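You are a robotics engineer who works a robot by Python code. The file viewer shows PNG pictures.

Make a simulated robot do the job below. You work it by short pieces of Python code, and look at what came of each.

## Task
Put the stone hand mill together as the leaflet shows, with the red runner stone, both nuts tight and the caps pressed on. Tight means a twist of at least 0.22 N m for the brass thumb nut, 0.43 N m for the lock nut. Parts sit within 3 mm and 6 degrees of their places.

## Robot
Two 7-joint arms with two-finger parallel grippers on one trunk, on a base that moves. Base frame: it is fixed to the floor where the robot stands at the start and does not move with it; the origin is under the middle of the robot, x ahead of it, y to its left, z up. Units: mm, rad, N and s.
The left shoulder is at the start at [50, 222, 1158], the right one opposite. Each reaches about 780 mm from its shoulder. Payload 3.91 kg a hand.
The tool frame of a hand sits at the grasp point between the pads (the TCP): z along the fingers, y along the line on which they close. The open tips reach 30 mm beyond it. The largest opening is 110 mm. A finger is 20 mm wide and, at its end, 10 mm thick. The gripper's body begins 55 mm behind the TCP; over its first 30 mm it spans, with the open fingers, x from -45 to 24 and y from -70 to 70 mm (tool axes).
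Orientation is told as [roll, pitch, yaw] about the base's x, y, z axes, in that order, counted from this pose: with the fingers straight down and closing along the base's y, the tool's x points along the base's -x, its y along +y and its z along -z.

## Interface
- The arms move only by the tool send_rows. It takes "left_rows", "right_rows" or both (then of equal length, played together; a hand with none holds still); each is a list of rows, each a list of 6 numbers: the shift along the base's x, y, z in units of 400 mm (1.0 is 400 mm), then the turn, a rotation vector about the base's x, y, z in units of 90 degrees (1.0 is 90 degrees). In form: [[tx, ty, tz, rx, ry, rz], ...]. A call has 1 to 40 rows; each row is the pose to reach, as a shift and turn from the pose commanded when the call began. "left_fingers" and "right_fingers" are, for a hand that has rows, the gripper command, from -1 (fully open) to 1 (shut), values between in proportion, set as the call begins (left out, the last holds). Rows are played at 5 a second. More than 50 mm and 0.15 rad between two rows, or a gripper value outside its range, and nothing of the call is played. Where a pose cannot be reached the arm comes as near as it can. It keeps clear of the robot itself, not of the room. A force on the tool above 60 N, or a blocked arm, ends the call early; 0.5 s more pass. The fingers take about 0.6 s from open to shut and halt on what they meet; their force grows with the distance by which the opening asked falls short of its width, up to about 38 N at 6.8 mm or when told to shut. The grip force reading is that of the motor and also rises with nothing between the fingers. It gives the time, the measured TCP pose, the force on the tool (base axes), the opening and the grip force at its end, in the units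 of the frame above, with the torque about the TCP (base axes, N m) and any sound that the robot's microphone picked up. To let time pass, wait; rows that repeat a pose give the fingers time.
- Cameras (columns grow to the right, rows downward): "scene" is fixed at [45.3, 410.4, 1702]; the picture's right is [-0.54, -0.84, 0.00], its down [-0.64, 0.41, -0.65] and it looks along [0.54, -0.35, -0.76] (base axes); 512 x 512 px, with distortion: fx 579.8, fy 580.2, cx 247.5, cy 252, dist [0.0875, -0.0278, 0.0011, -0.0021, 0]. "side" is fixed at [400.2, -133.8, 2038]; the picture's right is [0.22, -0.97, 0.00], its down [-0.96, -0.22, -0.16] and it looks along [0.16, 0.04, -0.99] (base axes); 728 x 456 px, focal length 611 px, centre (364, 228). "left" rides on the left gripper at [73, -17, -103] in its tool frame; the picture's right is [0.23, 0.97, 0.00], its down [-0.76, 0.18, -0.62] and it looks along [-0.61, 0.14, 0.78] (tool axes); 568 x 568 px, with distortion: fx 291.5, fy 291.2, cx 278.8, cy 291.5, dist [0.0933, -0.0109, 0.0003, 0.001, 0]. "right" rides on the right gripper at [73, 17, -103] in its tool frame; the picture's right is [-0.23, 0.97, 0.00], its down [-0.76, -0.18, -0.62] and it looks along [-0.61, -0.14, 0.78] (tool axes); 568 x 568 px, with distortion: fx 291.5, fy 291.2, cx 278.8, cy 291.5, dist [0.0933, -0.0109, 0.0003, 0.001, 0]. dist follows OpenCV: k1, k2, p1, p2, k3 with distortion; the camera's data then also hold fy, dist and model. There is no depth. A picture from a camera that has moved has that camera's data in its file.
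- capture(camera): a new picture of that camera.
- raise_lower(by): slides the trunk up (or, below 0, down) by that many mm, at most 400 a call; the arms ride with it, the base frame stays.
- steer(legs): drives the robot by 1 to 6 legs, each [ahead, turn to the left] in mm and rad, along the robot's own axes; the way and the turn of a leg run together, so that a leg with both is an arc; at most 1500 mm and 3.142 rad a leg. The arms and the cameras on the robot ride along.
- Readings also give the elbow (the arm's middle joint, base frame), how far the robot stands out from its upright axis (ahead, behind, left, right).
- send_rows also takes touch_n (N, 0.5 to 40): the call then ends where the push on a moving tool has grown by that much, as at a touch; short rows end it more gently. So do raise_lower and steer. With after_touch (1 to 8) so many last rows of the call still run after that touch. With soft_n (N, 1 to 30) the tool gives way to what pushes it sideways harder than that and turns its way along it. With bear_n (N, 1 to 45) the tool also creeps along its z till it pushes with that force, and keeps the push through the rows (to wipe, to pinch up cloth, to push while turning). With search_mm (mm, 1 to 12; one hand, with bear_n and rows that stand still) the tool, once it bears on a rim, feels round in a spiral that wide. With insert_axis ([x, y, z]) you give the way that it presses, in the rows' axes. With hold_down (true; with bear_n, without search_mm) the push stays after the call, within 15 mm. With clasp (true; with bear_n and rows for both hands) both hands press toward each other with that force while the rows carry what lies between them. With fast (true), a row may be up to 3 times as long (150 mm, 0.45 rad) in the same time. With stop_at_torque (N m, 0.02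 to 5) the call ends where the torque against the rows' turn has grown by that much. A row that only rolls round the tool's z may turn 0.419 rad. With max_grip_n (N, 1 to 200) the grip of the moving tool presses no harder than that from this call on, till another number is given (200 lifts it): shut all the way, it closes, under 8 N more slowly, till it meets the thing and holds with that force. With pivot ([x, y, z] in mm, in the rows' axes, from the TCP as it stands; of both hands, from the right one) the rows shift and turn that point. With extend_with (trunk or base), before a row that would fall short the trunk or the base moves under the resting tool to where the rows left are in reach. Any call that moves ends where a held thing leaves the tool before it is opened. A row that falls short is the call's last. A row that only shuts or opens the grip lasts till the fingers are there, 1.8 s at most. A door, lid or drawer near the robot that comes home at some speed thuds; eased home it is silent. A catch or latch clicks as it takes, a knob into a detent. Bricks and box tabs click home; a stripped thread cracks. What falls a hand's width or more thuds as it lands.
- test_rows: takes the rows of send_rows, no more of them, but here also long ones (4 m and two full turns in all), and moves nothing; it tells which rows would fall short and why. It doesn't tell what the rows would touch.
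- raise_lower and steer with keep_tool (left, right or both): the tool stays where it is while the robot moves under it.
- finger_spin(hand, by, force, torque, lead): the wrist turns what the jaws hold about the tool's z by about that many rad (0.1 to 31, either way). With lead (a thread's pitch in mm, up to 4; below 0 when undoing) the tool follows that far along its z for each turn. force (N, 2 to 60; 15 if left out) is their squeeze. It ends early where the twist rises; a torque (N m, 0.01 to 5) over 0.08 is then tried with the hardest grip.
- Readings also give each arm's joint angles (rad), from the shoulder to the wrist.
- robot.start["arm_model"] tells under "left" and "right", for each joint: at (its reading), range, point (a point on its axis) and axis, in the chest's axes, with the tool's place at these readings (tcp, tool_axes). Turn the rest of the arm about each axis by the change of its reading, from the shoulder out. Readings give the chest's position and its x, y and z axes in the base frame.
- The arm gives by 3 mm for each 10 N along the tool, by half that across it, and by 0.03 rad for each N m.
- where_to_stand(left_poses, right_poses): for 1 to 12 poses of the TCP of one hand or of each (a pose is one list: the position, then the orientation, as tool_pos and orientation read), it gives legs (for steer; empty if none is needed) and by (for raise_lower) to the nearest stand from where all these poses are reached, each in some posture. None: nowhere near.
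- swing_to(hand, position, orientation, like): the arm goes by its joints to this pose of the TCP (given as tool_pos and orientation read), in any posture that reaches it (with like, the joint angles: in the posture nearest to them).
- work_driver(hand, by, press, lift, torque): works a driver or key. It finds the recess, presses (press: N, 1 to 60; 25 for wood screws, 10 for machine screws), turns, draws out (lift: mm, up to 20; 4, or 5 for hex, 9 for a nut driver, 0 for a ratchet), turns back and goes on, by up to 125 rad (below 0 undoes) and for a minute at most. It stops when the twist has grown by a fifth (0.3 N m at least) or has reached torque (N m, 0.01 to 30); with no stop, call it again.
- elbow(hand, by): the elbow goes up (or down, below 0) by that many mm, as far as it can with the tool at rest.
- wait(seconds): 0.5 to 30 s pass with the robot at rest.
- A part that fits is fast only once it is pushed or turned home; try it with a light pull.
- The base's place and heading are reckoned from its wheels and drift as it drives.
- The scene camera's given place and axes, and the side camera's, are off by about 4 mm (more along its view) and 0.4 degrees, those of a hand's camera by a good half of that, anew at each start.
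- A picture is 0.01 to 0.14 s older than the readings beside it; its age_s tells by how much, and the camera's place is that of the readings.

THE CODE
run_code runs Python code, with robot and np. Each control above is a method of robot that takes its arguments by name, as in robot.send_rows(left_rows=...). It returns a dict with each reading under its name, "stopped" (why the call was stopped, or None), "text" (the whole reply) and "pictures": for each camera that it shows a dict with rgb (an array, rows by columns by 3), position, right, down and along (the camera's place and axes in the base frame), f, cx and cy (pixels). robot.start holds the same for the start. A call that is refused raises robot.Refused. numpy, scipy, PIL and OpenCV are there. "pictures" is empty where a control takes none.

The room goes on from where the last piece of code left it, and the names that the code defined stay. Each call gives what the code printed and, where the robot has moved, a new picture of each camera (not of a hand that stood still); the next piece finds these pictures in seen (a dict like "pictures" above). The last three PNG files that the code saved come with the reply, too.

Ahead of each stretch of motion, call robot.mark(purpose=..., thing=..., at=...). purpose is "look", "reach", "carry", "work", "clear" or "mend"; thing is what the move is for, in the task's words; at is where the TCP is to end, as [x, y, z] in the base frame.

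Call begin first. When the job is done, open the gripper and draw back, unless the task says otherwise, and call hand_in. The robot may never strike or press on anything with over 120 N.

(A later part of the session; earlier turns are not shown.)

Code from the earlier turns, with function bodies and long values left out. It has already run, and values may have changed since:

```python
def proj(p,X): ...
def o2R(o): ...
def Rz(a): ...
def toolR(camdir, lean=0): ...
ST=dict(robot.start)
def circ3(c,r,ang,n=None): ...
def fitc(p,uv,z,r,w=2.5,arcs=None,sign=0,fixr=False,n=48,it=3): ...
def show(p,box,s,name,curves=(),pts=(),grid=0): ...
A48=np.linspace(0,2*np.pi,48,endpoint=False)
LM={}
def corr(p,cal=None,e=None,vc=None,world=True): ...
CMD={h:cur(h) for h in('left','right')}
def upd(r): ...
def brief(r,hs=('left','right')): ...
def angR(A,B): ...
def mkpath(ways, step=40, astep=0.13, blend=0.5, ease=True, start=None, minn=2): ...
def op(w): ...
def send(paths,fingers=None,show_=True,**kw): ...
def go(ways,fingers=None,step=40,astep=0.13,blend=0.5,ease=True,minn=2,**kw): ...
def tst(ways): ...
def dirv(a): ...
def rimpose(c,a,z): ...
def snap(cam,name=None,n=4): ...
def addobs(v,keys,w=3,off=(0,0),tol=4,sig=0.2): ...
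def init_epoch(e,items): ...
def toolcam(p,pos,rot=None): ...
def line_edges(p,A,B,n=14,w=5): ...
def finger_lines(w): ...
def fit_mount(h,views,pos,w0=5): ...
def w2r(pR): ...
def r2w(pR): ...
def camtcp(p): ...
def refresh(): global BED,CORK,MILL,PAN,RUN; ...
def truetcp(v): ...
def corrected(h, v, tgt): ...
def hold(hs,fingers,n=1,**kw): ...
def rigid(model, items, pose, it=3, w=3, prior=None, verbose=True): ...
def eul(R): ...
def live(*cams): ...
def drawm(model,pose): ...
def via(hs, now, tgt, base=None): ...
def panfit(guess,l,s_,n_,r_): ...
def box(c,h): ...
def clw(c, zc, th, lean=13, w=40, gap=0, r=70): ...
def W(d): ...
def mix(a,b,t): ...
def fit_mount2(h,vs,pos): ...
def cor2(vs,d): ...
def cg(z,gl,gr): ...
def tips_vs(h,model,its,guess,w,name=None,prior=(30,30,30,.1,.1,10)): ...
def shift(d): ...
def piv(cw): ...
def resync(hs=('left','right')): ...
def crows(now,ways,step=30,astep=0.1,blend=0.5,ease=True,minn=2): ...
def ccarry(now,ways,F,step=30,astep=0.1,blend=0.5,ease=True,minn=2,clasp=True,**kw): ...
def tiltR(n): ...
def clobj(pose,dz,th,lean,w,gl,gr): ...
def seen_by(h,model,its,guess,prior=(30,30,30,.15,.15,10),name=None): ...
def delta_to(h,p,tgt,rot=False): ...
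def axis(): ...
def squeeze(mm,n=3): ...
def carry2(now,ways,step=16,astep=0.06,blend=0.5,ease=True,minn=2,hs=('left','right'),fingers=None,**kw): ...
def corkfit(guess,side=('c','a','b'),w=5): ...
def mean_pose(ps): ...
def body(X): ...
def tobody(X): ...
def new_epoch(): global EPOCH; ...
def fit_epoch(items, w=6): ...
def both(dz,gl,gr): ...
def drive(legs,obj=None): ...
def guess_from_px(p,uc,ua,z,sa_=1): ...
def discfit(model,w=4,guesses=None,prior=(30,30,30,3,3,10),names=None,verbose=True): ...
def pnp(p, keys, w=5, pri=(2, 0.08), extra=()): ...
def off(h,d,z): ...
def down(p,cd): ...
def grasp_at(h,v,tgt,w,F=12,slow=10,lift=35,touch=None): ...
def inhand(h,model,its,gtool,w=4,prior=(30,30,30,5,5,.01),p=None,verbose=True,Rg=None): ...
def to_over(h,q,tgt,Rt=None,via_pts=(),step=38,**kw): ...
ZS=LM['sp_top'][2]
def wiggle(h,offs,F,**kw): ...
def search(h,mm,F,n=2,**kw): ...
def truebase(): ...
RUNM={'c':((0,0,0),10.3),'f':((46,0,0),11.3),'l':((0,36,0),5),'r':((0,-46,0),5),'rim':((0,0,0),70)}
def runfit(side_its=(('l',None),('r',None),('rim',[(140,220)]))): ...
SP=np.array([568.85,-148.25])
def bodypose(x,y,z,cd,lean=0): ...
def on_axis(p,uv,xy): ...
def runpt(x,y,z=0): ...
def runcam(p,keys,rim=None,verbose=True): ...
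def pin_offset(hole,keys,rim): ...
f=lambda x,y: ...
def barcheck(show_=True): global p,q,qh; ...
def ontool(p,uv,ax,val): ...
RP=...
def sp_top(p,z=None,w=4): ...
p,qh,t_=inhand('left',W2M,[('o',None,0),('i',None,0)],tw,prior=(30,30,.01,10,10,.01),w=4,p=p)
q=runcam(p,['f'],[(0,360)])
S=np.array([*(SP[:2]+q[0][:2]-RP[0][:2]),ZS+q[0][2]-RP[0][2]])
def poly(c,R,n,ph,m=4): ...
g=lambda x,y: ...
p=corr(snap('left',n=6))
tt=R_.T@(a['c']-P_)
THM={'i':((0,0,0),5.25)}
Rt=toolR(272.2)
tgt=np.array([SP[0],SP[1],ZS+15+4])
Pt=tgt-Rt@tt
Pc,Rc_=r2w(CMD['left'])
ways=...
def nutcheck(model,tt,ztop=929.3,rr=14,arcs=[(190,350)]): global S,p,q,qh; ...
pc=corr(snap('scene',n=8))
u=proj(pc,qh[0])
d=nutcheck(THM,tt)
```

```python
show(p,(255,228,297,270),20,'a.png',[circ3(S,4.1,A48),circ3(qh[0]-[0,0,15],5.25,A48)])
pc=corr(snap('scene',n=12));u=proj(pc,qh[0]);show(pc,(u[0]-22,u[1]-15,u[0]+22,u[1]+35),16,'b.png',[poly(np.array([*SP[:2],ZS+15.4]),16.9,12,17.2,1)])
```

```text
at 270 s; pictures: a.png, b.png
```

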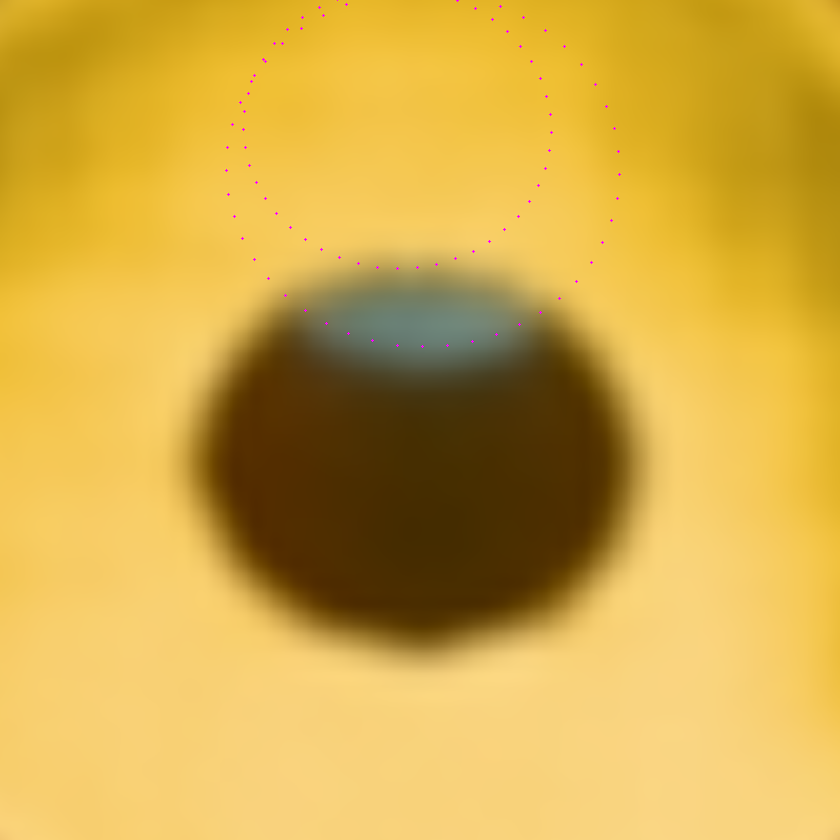

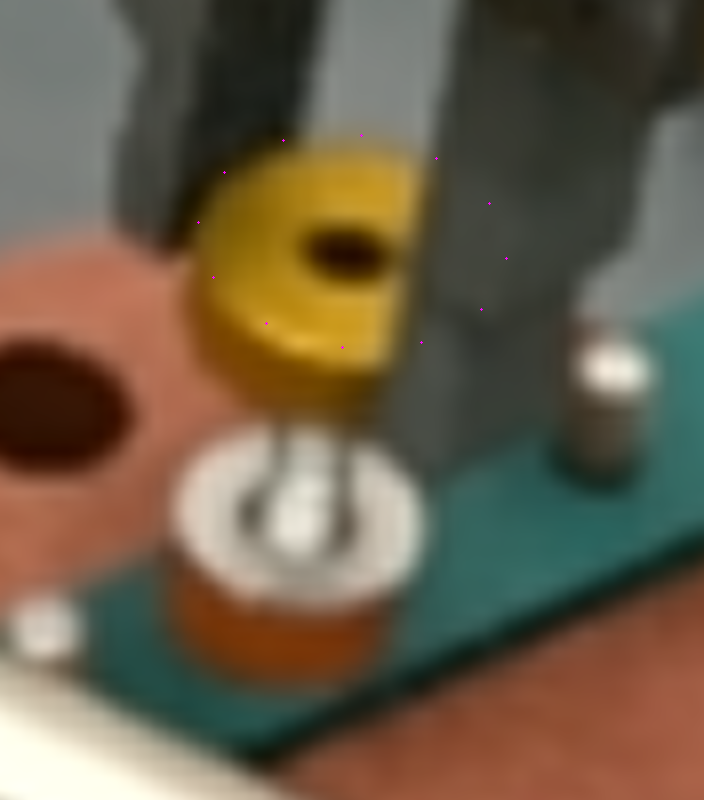

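```python
r=wiggle('left',[(0.5,-0.5),(0.9,-1.0),(0.9,-1.0),(0.9,-1.0)],3)
d=nutcheck(THM,tt)
show(p,(255,228,297,270),20,'b.png',[circ3(S,4.1,A48),circ3(qh[0]-[0,0,15],5.25,A48)])
```

```text
t 271.2 stopped: None
  left [585.7, -145.5, 988.4] [0.0, 0.0, 1.616] F [0.6, -0.3, 0.3] T [-0.04, -0.01, 0.01] open 32.8 18.5 q [1.433, 0.297, -1.429, 1.778, -1.679, 1.696, -0.127]
  left_mean force : [-0.25, -0.48, -0.68]
  right_mean force : [-0.11, -0.18, 0.47]
  left joints allow a turn about the tool's z of : [2.793, -3.142]
left:i 32 0.09
in hand [0.6, 0.36, 19.87] tilt toward x,y [0.0, 0.0]
left:f 32 0.06 | left:rim 89 0.14
runner seen [ 570.8 -149.1  905.7] yaw -2.75
S [ 569.7 -148.4  957.8] nut [ 570.2 -148.7  969.9] d [ -0.5   0.3 -12.1] e [0. 0. 0.]
at 271 s; pictures: scene, left, side, a.png, b.png
```

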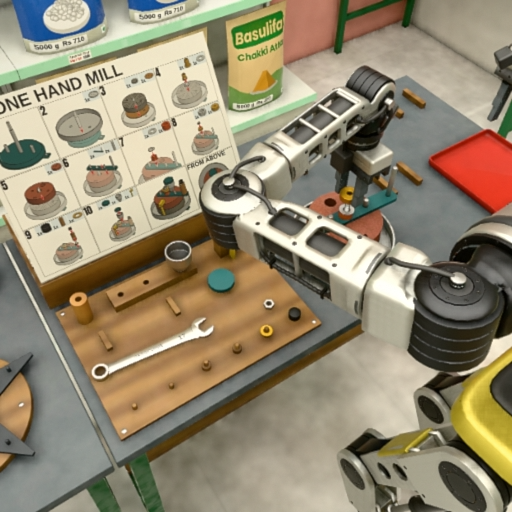

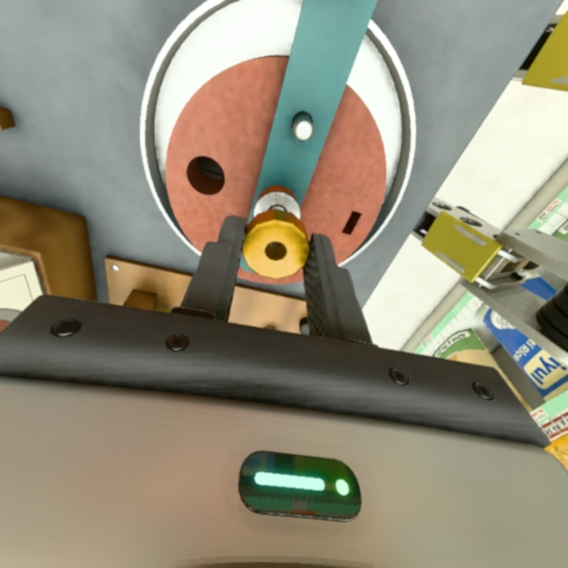

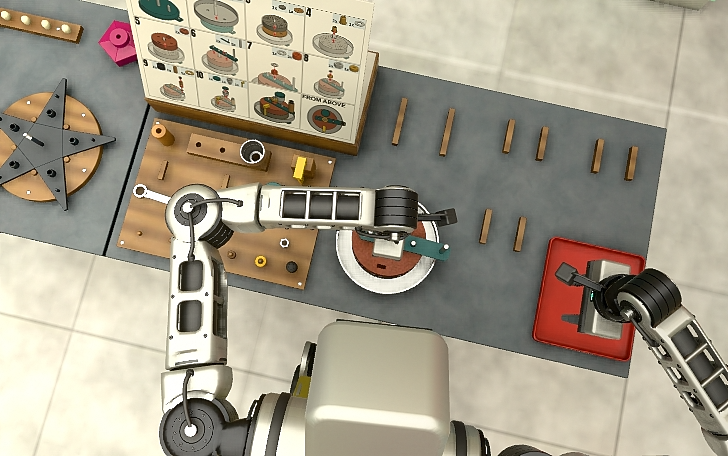

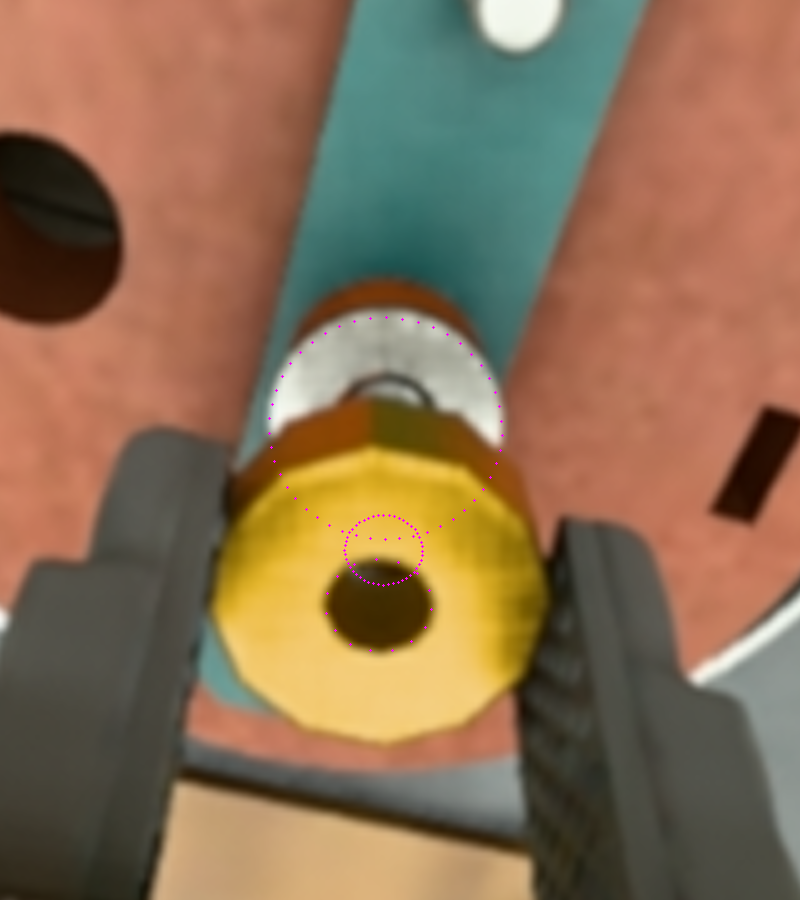

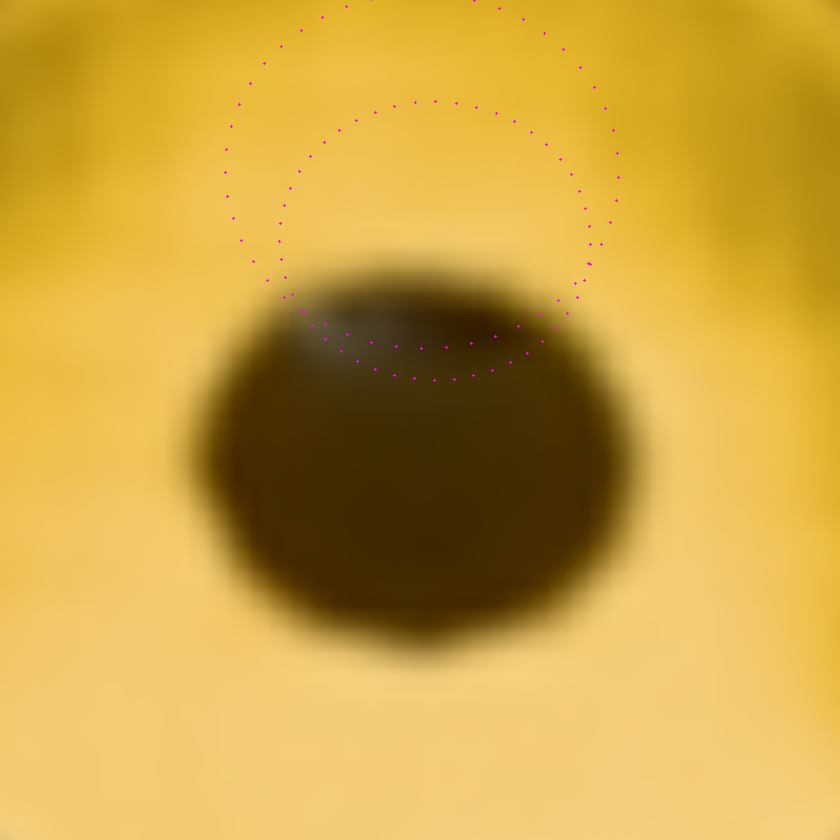

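```python
def roll(h,ang,step=0.3,dz=0,**kw):
    n=int(np.ceil(abs(ang)/step));P,R=CMD[h]
    path=[(P+R[:,2]*dz*(i+1)/n,R@Rz(np.degrees(ang)*(i+1)/n)) for i in range(n)]
    return path
robot.mark(purpose='work',thing='brass thumb nut',at=list(CMD['left'][0]-[0,0,25]))
path=roll('left',2.6)
r=send({'left':[CMD['left']]*2+path+[path[-1]]},bear_n=4)
def nutz(model,tt):
    p=corr(snap('left',n=8));P_,R_=truetcp(p)
    p,qh,t_=inhand('left',model,[('i',None,0)],tt,prior=(30,30,.01,.01,.01,.01),w=4,p=p)
    q=runcam(p,['f'],[(0,360)]);S=np.array([*(SP[:2]+q[0][:2]-RP[0][:2]),ZS+q[0][2]-RP[0][2]]);print('d',S-qh[0]);show(p,(130,80,430,340),3,'a.png',drawm(RUNM,q));return p
p=nutz(THM,tt)
```

```text
t 273.9 stopped: None
  left [585.7, -146.4, 971.6] [-0.006, -0.005, -0.989] F [-0.1, -2.8, 0.6] T [-0.06, 0.0, 0.04] open 32.8 18.4 q [1.475, 0.307, -1.529, 1.775, -1.655, 1.595, -2.731]
  left joints allow a turn about the tool's z of : [0.175, -5.76]
left:i 26 0.71
in hand [-0.55, 0.42, 19.87] tilt toward x,y [0.0, 0.0]
left:f 14 0.52 | left:rim 91 0.18
runner seen [ 572.5 -149.1  905.3] yaw -2.31
d [-0.5  0.5  4.6]
at 274 s; pictures: scene, left, side, a.png
```

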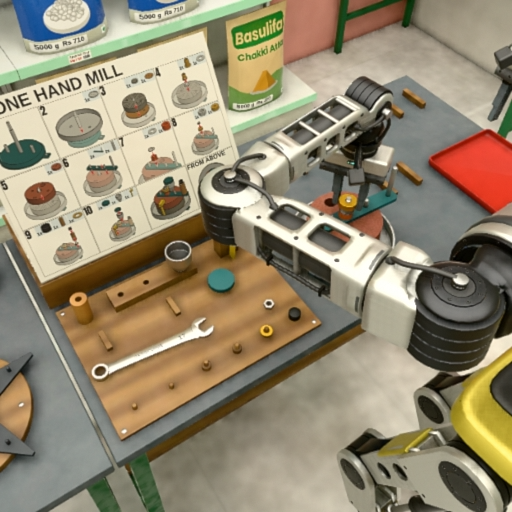

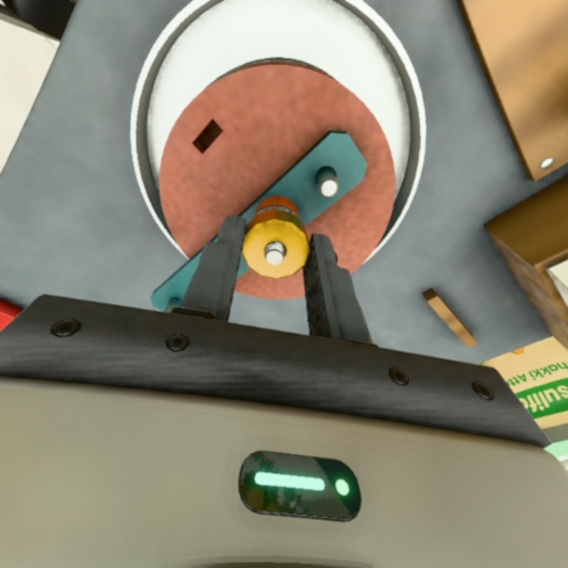

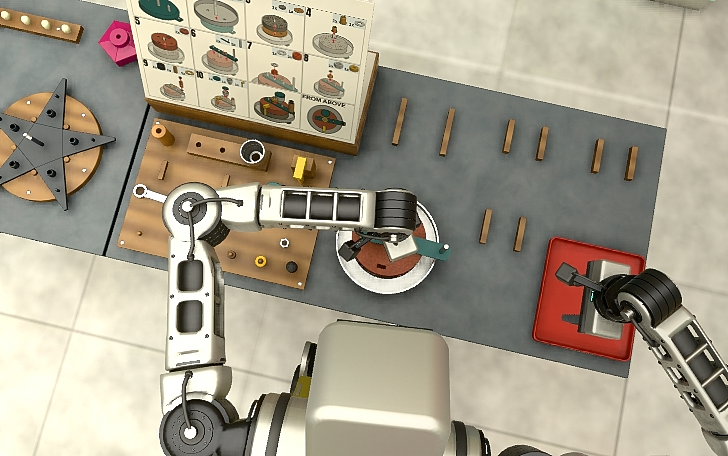

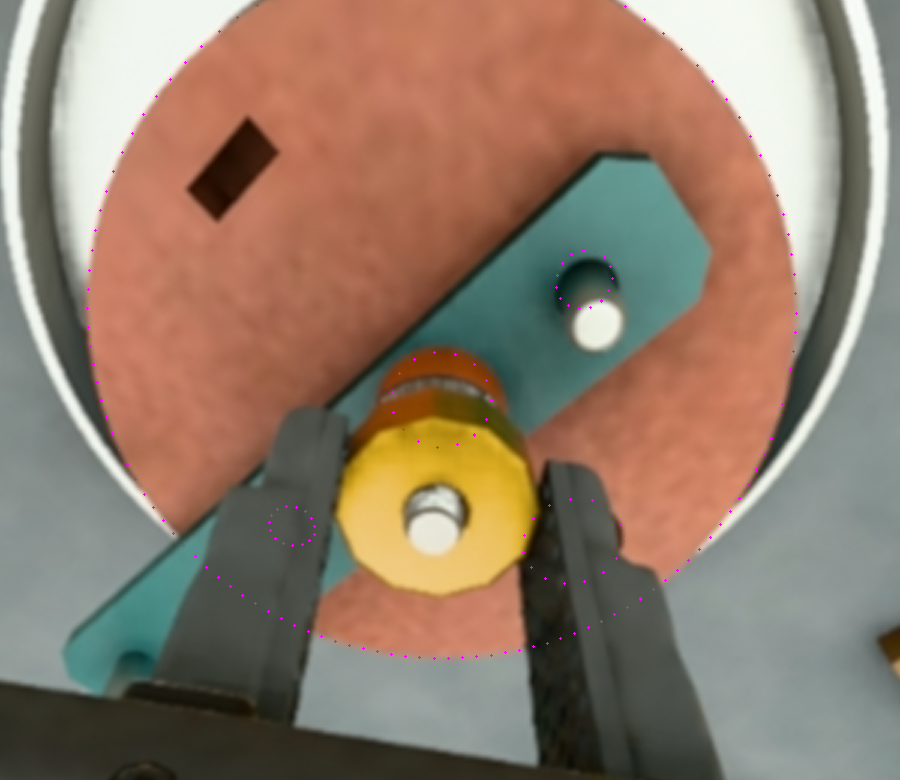

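```python
z0=ST['left_tool_pos'][2]
r=go([shift({'left':(0,-0.5,-1.5)}),shift({'left':(0,-0.5,-11)})],step=2,blend=0.1,ease=False,touch_n=4)
print(z0-r['left_tool_pos'][2])
def nutz2(tt,rn=16.9):
    p=corr(snap('left',n=8));P_,R_=truetcp(p)
    q=rigid(RUNM,[(p,'rim',[(0,360)],0)],RP,w=5,it=4,prior=[30,30,30,.02,.02,.01],verbose=False)
    S=np.array([*(SP[:2]+q[0][:2]-RP[0][:2]),ZS+q[0][2]-RP[0][2]]);N=P_+R_@tt
    a=fitc(p,S,None,4.1,w=4);print('rim: spindle top - nut top',(S-N).round(2),'direct',None if a is None else ((a['c']-N).round(2),round(a['r'],2)),'in tool',R_.T@(S-P_))
    show(p,(200,170,360,330),5,'a.png',[circ3(S,4.1,A48),circ3(N,rn,A48)]);return p
p=nutz2(tt)
```

```text
t 275.2 stopped: stopped in row 4 (left hand): the force on the tool changed by as much as was asked; the commanded pose now lies on the row's line, as far along as the tool got
  left [585.7, -145.9, 968.7] [-0.005, -0.003, -0.993] F [-2.0, -1.9, 0.1] T [0.03, 0.02, 0.01] open 32.8 18.8 q [1.47, 0.304, -1.534, 1.772, -1.66, 1.592, -2.737]
  left joints allow a turn about the tool's z of : [0.175, -5.76]
  stopped in row 4 (left hand) : the force on the tool changed by as much as was asked; the commanded pose now lies on the row's line, as far along as the tool got
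2.8999999999999773
rim: spindle top - nut top [0.2 0.1 7.7] direct (array([ 0.4, -0.6,  7.7]), np.float64(3.95)) in tool [ 0.5  0.6 12.2]
at 275 s; pictures: scene, left, side, a.png
```

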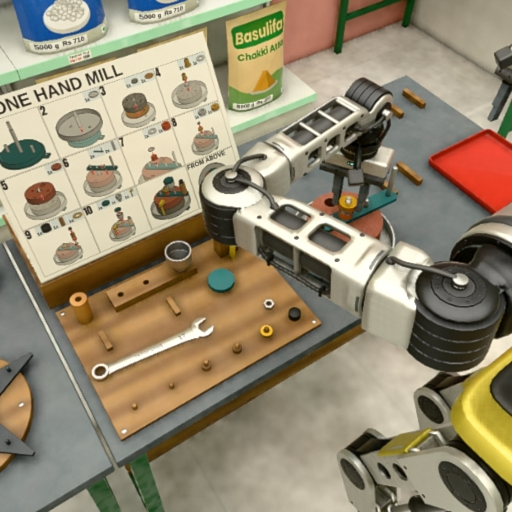

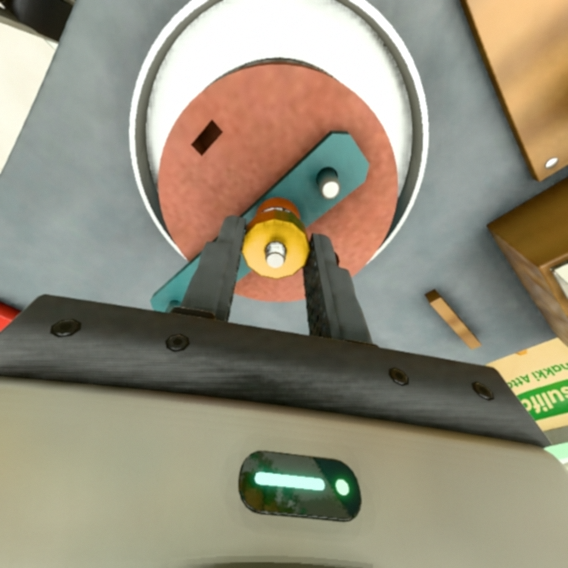

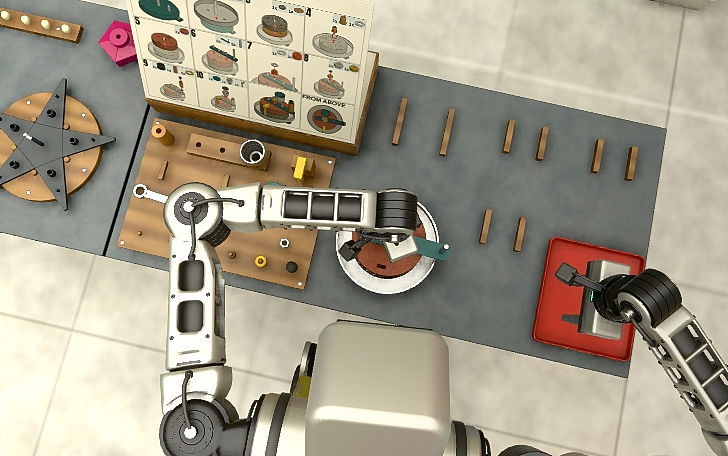

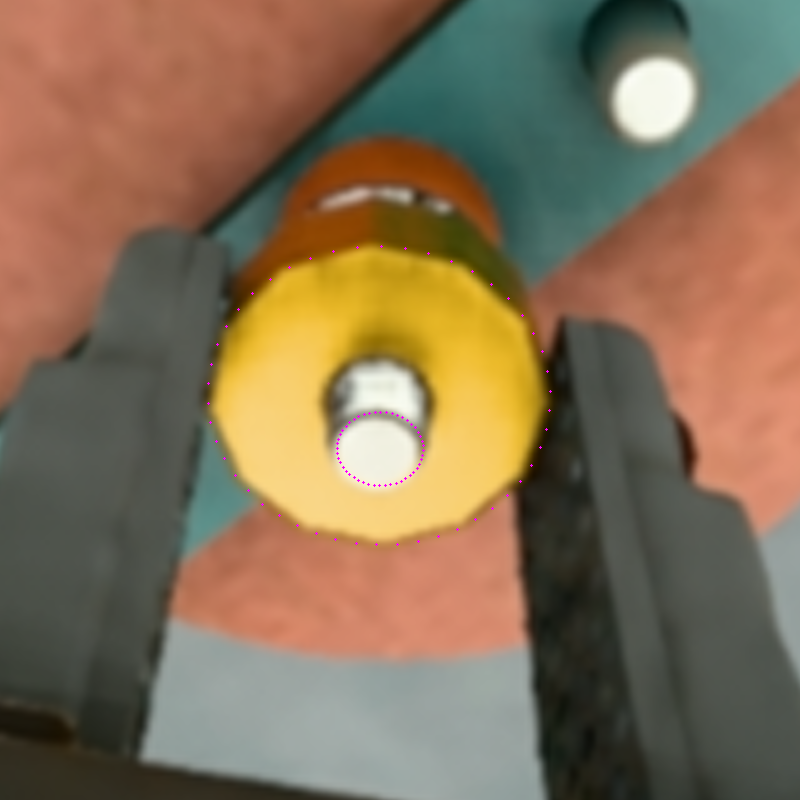

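```python
def spin(h,**kw):
    r=robot.finger_spin(hand=h,**kw);upd(r);CMD[h]=(np.array(r[h+'_tool_pos'],float),o2R(r[h+'_orientation']));print(r['text'][:1500]);return r
r=spin('left',by=31,force=15,torque=0.30,lead=1.5)
p=corr(snap('left',n=8));show(p,(130,80,430,340),3,'a.png')
```

```text
t: 342.0
left_tool_pos: [585.2, -145.6, 965.0]
left_orientation: [-0.013, 0.008, -0.818]
left_ft_force: [0.4, -0.7, -0.6]
left_mean force: [0.13, 0.13, -0.01]
left_ft_torque: [-0.02, 0.01, 0.02]
left_opening: 50.5
left_gripper_force: 0.0
left_joint angles: [1.478, 0.302, -1.555, 1.763, -1.644, 1.578, -2.564]
left_elbow: [518.8, 135.3, 1155.0]
right_tool_pos: [535.3, -467.2, 1038.2]
right_orientation: [-0.002, 0.146, -1.549]
right_ft_force: [0.3, 0.6, 0.2]
right_mean force: [0.1, 0.02, 0.22]
right_ft_torque: [-0.05, 0.0, -0.01]
right_opening: 49.6
right_gripper_force: 0.1
right_joint angles: [1.508, 1.487, -1.332, 2.232, -1.363, 1.611, -0.764]
right_elbow: [326.4, -688.9, 1186.1]
trunk travel left (down, up): [-424.0, 59.0]
robot x, y, heading: [195.3, -177.4, 0.064]
stands out: [448.0, 293.0, 341.0, 580.0]
chest position: [198.5, -178.7, 1182.0]
chest axes: [[0.9978, 0.066, 0.0], [-0.066, 0.9978, 0.0], [0.0, 0.0, 1.0]]
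fingers rolled: 18.675
strokes: 7
at 342 s; pictures: scene, left, side, a.png
```

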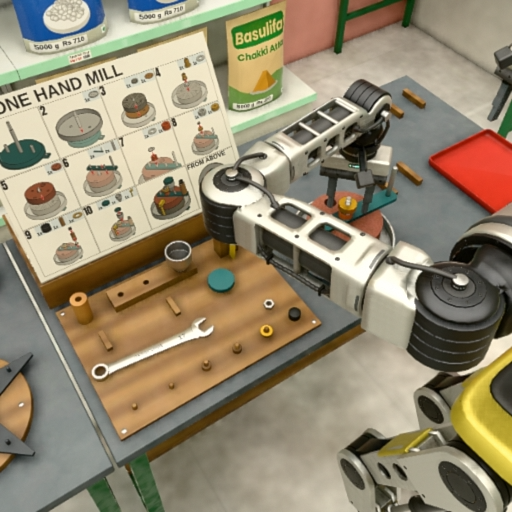

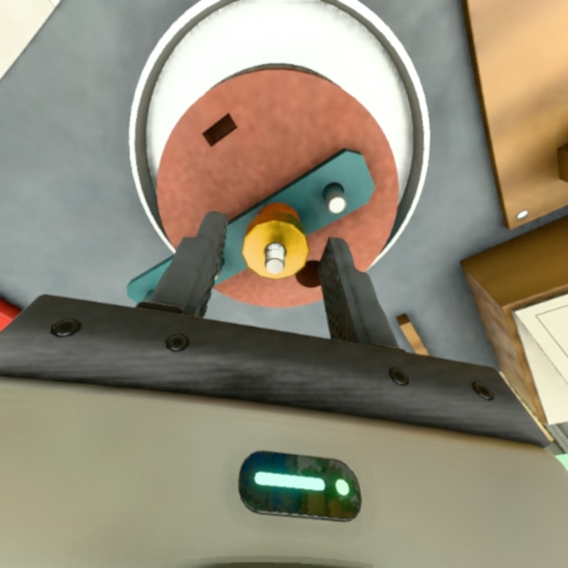

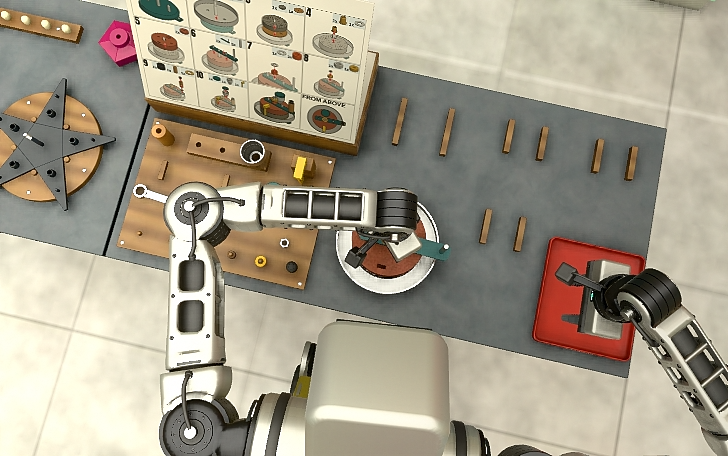

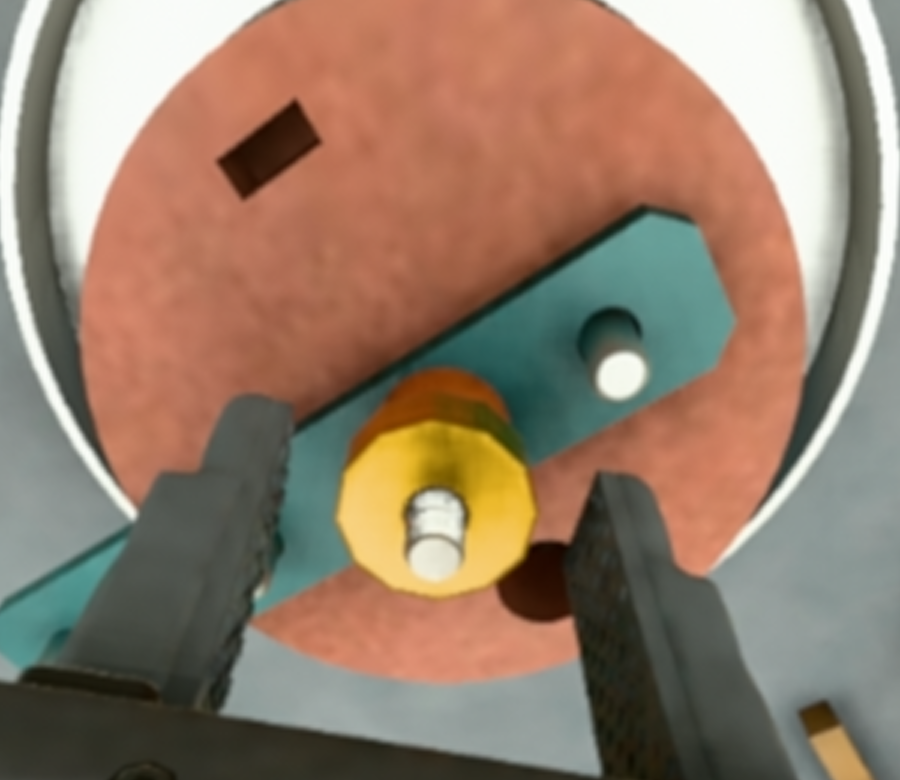

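```python
print(r['text'][900:]);print(r['stopped']);print([k for k in r])
def stackz(p,model_r,zg,n=12):
    q=rigid(RUNM,[(p,'rim',[(0,360)],0)],RP,w=5,it=4,prior=[30,30,30,.02,.02,.01],verbose=False)
    S=np.array([*(SP[:2]+q[0][:2]-RP[0][:2]),ZS+q[0][2]-RP[0][2]]);a=fitc(p,S,None,4.1,w=4);print('S',S,'direct',a['c'])
    for z in zg:
        c=np.array([a['c'][0],a['c'][1],S[2]-ZS+z]);b=fitc(p,c,None,model_r,w=3);print(z,(b['c']-c).round(2),round(b['r'],2))
stackz(p,16.6,[947,946,945,944])
```

```text
, 0.9978, 0.0], [0.0, 0.0, 1.0]]
fingers rolled: 18.675
strokes: 7
None
['stopped', 'text', 't', 'left_tool_pos', 'left_orientation', 'left_ft_force', 'left_mean force', 'left_ft_torque', 'left_opening', 'left_gripper_force', 'left_joint angles', 'left_elbow', 'right_tool_pos', 'right_orientation', 'right_ft_force', 'right_mean force', 'right_ft_torque', 'right_opening', 'right_gripper_force', 'right_joint angles', 'right_elbow', 'trunk travel left (down, up)', 'robot x, y, heading', 'stands out', 'chest position', 'chest axes', 'fingers rolled', 'strokes', 'pictures']
S [ 571.3 -148.3  957.1] direct [ 571.4 -148.9  957.1]
947 [-1.3  1.1  0. ] 16.09
946 [-0.8  0.7  0. ] 16.22
945 [-0.3  0.4  0. ] 16.35
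944 [0.1 0.1 0. ] 16.47
at 342 s; pictures: none, as the robot has not moved
```

```python
r=spin('left',by=16,force=15,torque=0.30,lead=1.5)
p=corr(snap('left',n=8));show(p,(130,80,430,340),3,'a.png');stackz(p,16.6,[945,944,943,942])
```

```text
t: 386.8
left_tool_pos: [585.3, -146.1, 963.9]
left_orientation: [0.015, 0.003, 1.944]
left_ft_force: [-0.2, -0.1, -0.4]
left_mean force: [0.05, 0.06, -0.18]
left_ft_torque: [-0.02, 0.01, 0.01]
left_opening: 50.5
left_gripper_force: 0.0
left_joint angles: [1.405, 0.302, -1.477, 1.765, -1.703, 1.641, 0.188]
left_elbow: [513.7, 133.0, 1135.8]
right_tool_pos: [535.3, -467.2, 1038.2]
right_orientation: [-0.002, 0.146, -1.549]
right_ft_force: [0.5, -0.9, 0.0]
right_mean force: [0.1, 0.27, 0.19]
right_ft_torque: [0.03, 0.04, -0.01]
right_opening: 49.6
right_gripper_force: 0.1
right_joint angles: [1.508, 1.487, -1.332, 2.232, -1.363, 1.611, -0.764]
right_elbow: [326.4, -688.9, 1186.1]
trunk travel left (down, up): [-424.0, 59.0]
robot x, y, heading: [195.3, -177.4, 0.064]
stands out: [452.0, 293.0, 344.0, 580.0]
chest position: [198.5, -178.7, 1182.0]
chest axes: [[0.9978, 0.066, 0.0], [-0.066, 0.9978, 0.0], [0.0, 0.0, 1.0]]
fingers rolled: 6.65
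strokes: 5
stopped: the twist at the wrist rose to the torque asked for
S [ 568.7 -148.2  957.9] direct [ 568.6 -148.4  957.9]
945 [ 0.7 -1.   0. ] 16.16
944 [ 0.3 -0.5  0. ] 16.29
943 [-0.  -0.1  0. ] 16.41
942 [-0.4  0.4  0. ] 16.54
at 387 s; pictures: scene, left, side, a.png
```

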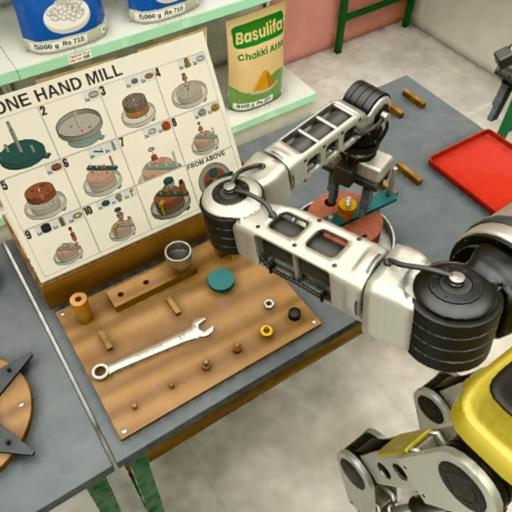

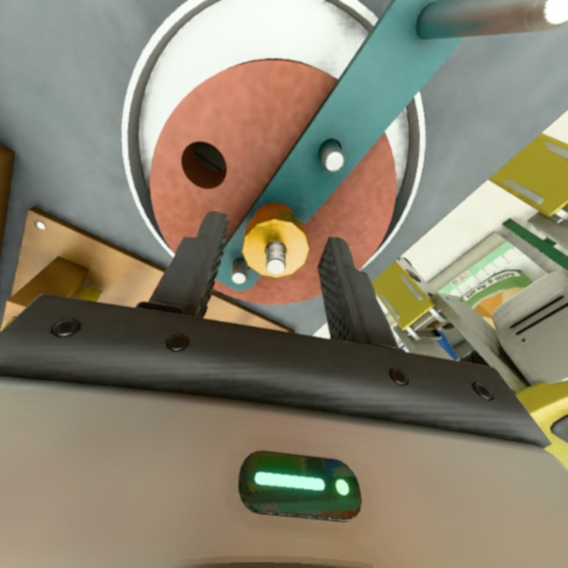

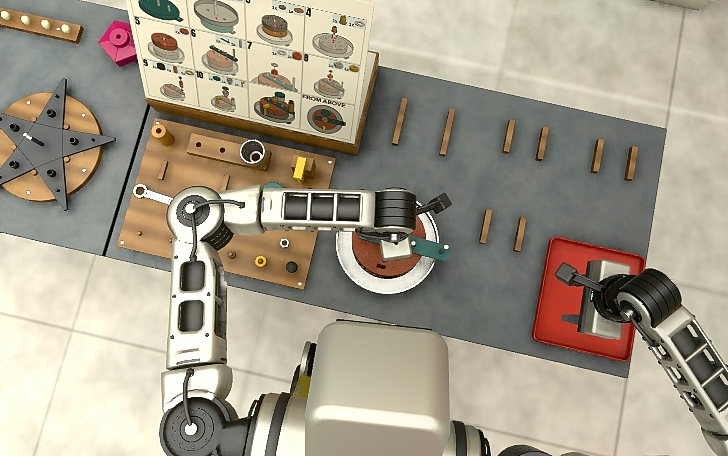

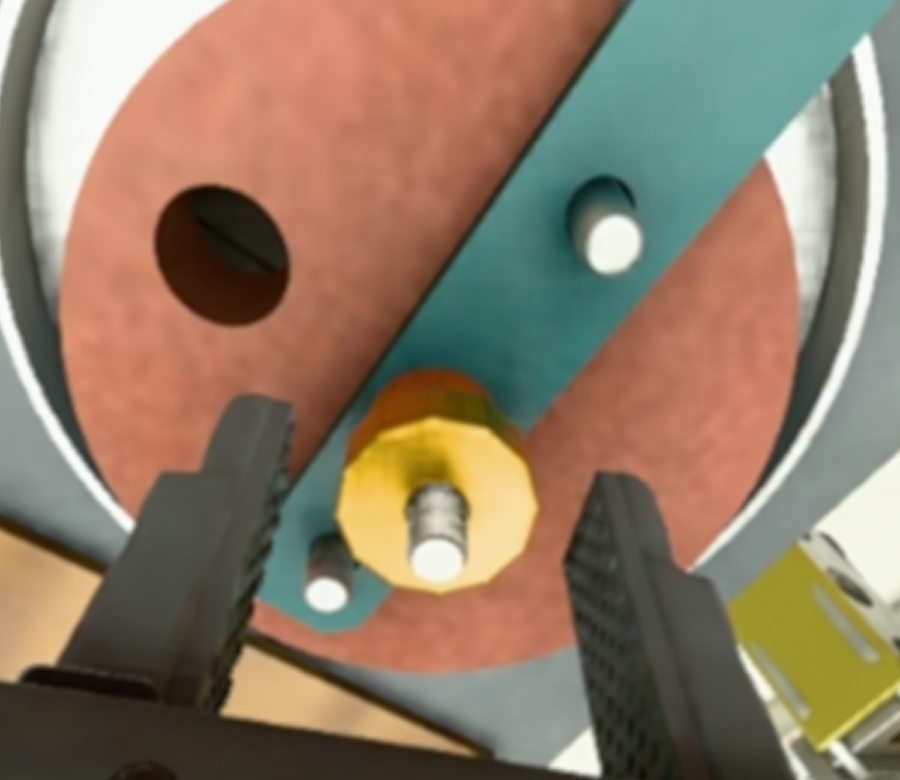

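```python
P0,R0c=r2w(CMD['left']);HX=np.array(LM['hexnut'])
ways=[W({'left':down(P0+[0,0,42],291.5)}),W({'left':down([540,-10,990],293)}),W({'left':down(HX+[0,0,85],293.7)}),W({'left':down(HX+[0,0,23.5+22],293.7)})]
print(tst(ways))
robot.mark(purpose='reach',thing='lock nut',at=list(ways[-1]['left'][0]))
path=mkpath(ways,42,0.13,0.35)
r=send({'left':path['left'][:2]},show_=False) if 0 else None
r=go(ways,{'left':op(42)},step=42,blend=0.35)
p=corr(snap('left','hxA',n=6));pp=pnp(p,['hexnut','brasswash','lid','board_scr']);P_,R_=truetcp(pp);print(P_,R_.T@(HX-P_))
show(pp,(200,130,360,310),5,'a.png',[poly(HX,9.8,6,53.7)])
```

```text
every row is in reach
t 389.2 stopped: None
  left [540.1, 52.8, 883.3] [0.002, -0.003, 1.981] F [-0.5, -0.4, -0.1] T [0.01, 0.0, -0.03] open 42.4 0.1 q [1.18, 0.983, -1.513, 2.103, -1.89, 1.456, -0.093]
  left joints allow a turn about the tool's z of : [2.967, -3.142]
pnp ['hexnut', 'brasswash', 'lid', 'board_scr'] [-0.7, 0.09, -0.23, 0.01, -0.12, 0.07] res 0.195
[524.   50.4 884.4] [ 0.9 -1.3 47.8]
at 389 s; pictures: scene, left, side, a.png
```

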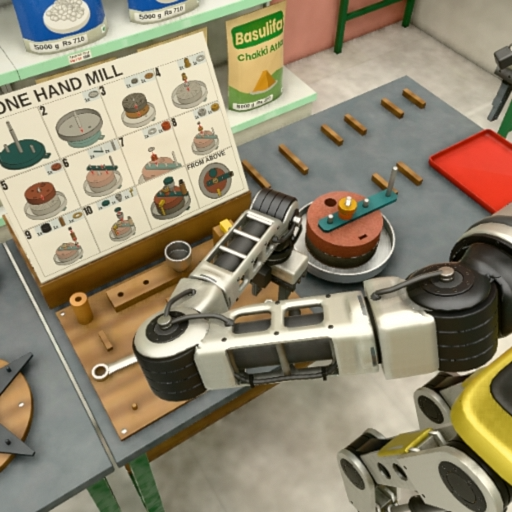

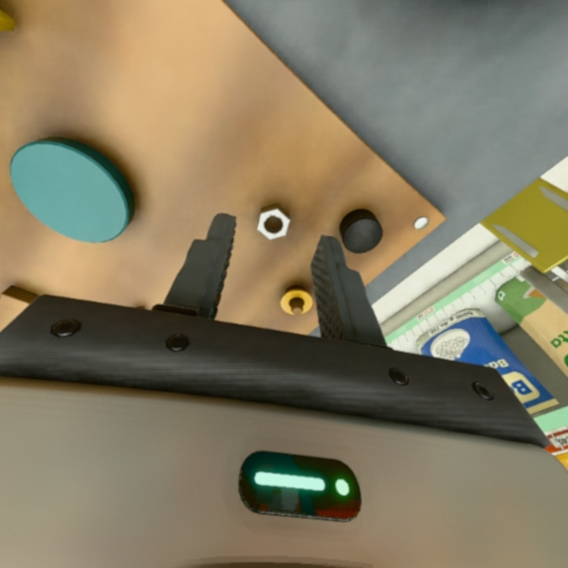

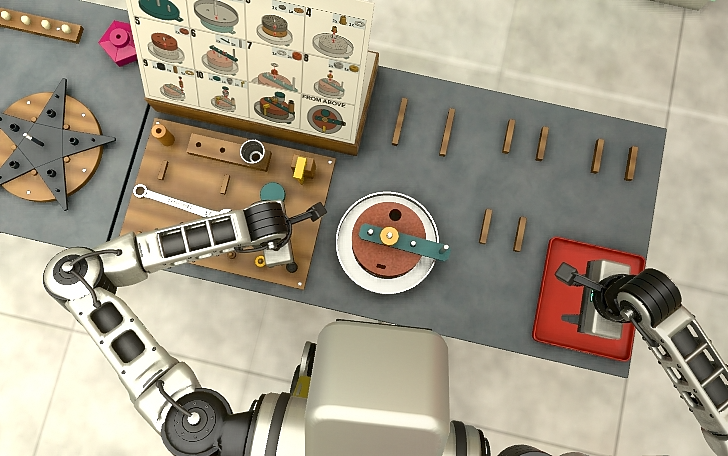

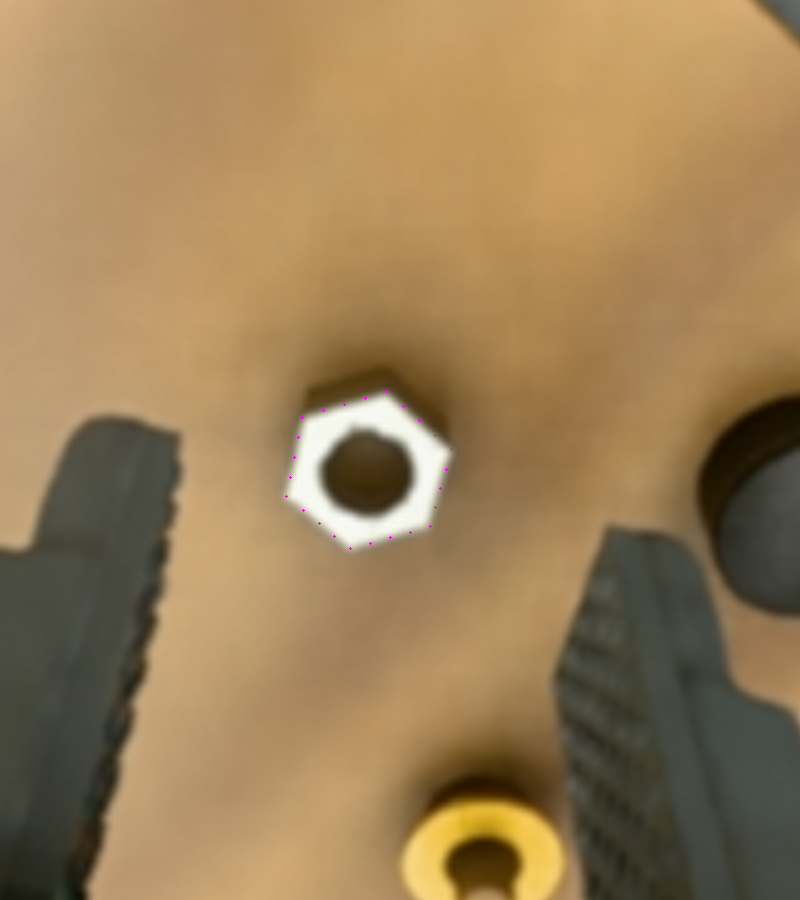

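```python
Rg=toolR(293.7);tg=(HX-Rg@np.array([0.3,0.35,23.4]),Rg)
robot.mark(purpose='reach',thing='lock nut',at=list(w2r(tg)[0]))
t2=delta_to('left',pp,tg)
r=go([{'left':(t2[0]+[0,0,10],t2[1])},{'left':t2}],{'left':op(27)},step=12,blend=0.2,show_=False)
p=corr(snap('left',n=6));pp=pnp(p,['hexnut','brasswash','lid','board_scr']);P_,R_=truetcp(pp);print(P_,R_.T@(HX-P_),r['left_ft_force'])
```

```text
pnp ['hexnut', 'brasswash', 'lid', 'board_scr'] [0.12, 1.83, 0.74, -0.02, -0.08, 0.04] res 0.69
[526.4  50.5 859.3] [-0.2  1.2 22.7] [0.7, -0.7, 0.1]
at 390 s; pictures: scene, left, side
```

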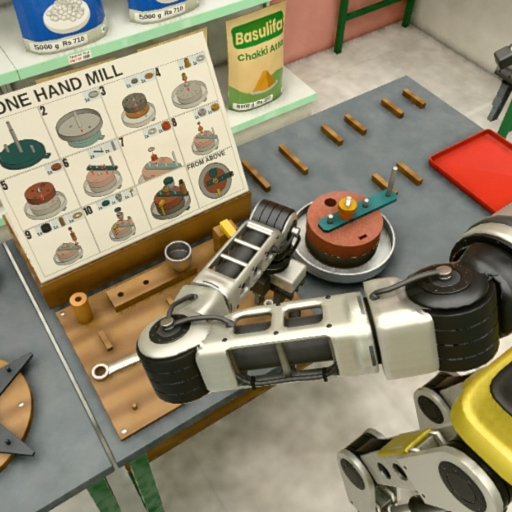

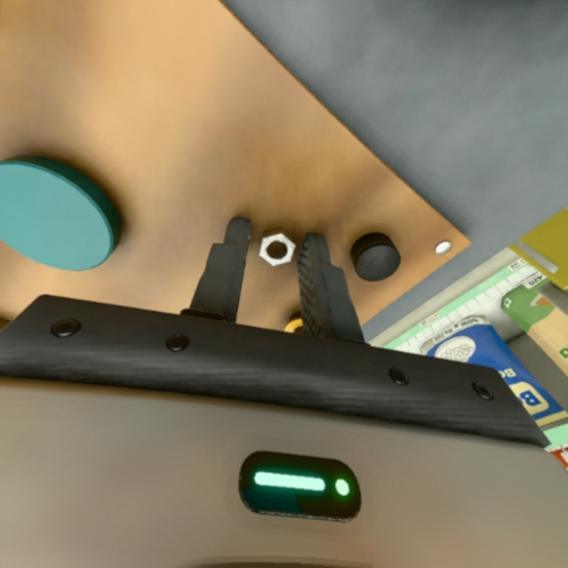

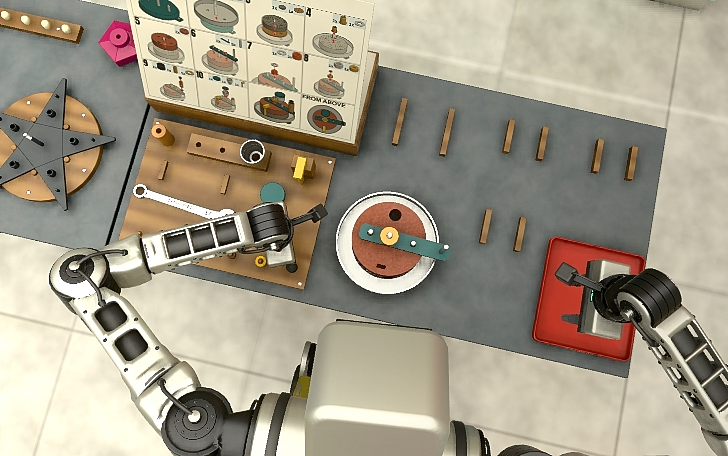

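```python
r=hold(['left'],{'left':1.0},max_grip_n=20)
p=corr(snap('left',n=6));pp=pnp(p,['lid','board_scr']);P_,R_=truetcp(pp)
a=fitc(pp,HX,None,5.3,w=5);th=R_.T@(a['c']-P_);print(P_,a['c'],th)
HXM={'i':((0,0,0),5.3)}
Rt=toolR(293.7);tgt=np.array([SP[0],SP[1],ZS+8+3.5]);Pt=tgt-Rt@th
Pc,Rc_=r2w(CMD['left'])
ways=[W({'left':(Pc+[0,0,35],Rc_)}),W({'left':(np.array([545,-40,990.]),Rt)}),W({'left':(Pt+[-4,20,16],Rt)}),W({'left':(Pt+[0,1.5,0],Rt)})]
robot.mark(purpose='carry',thing='lock nut',at=list(ways[-1]['left'][0]))
r=go(ways,step=34,blend=0.4)
d=nutcheck(HXM,th,943,16.6)
```

```text
t 391.3 stopped: None
  left [542.6, 52.3, 857.8] [0.0, 0.001, 1.982] F [-0.5, 0.1, -0.2] T [0.01, 0.01, 0.04] open 16.3 19.8 q [1.133, 0.965, -1.538, 2.061, -1.948, 1.401, -0.101]
  left_mean force : [-0.06, -0.02, 0.38]
  right_mean force : [0.1, 0.26, 0.16]
  left joints allow a turn about the tool's z of : [2.967, -3.142]
pnp ['lid', 'board_scr'] [0.22, 1.83, 0.86, 0.01, -0.0, 0.03] res 0.0
[526.3  50.4 859.4] [525.7  50.8 836.6] [-0.6  0.4 22.8]
t 393.8 stopped: None
  left [586.2, -143.0, 990.6] [-0.001, 0.001, 1.985] F [-0.2, 0.6, 0.2] T [0.0, 0.05, -0.03] open 16.3 19.1 q [1.442, 0.302, -1.421, 1.78, -1.67, 1.703, 0.239]
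  left joints allow a turn about the tool's z of : [3.142, -2.793]
left:i 32 0.12
in hand [-0.39, 0.35, 22.85] tilt toward x,y [0.0, -0.0]
left:f 32 0.06 | left:rim 93 0.22
runner seen [ 570.1 -149.1  905.1] yaw -2.86
S [ 569.1 -148.4  957.2] nut [ 570.2 -146.4  970.4] d [ -1.1  -2.  -13.1] e [ 0.7  2.2 -1.6]
at 394 s; pictures: scene, left, side, a.png
```

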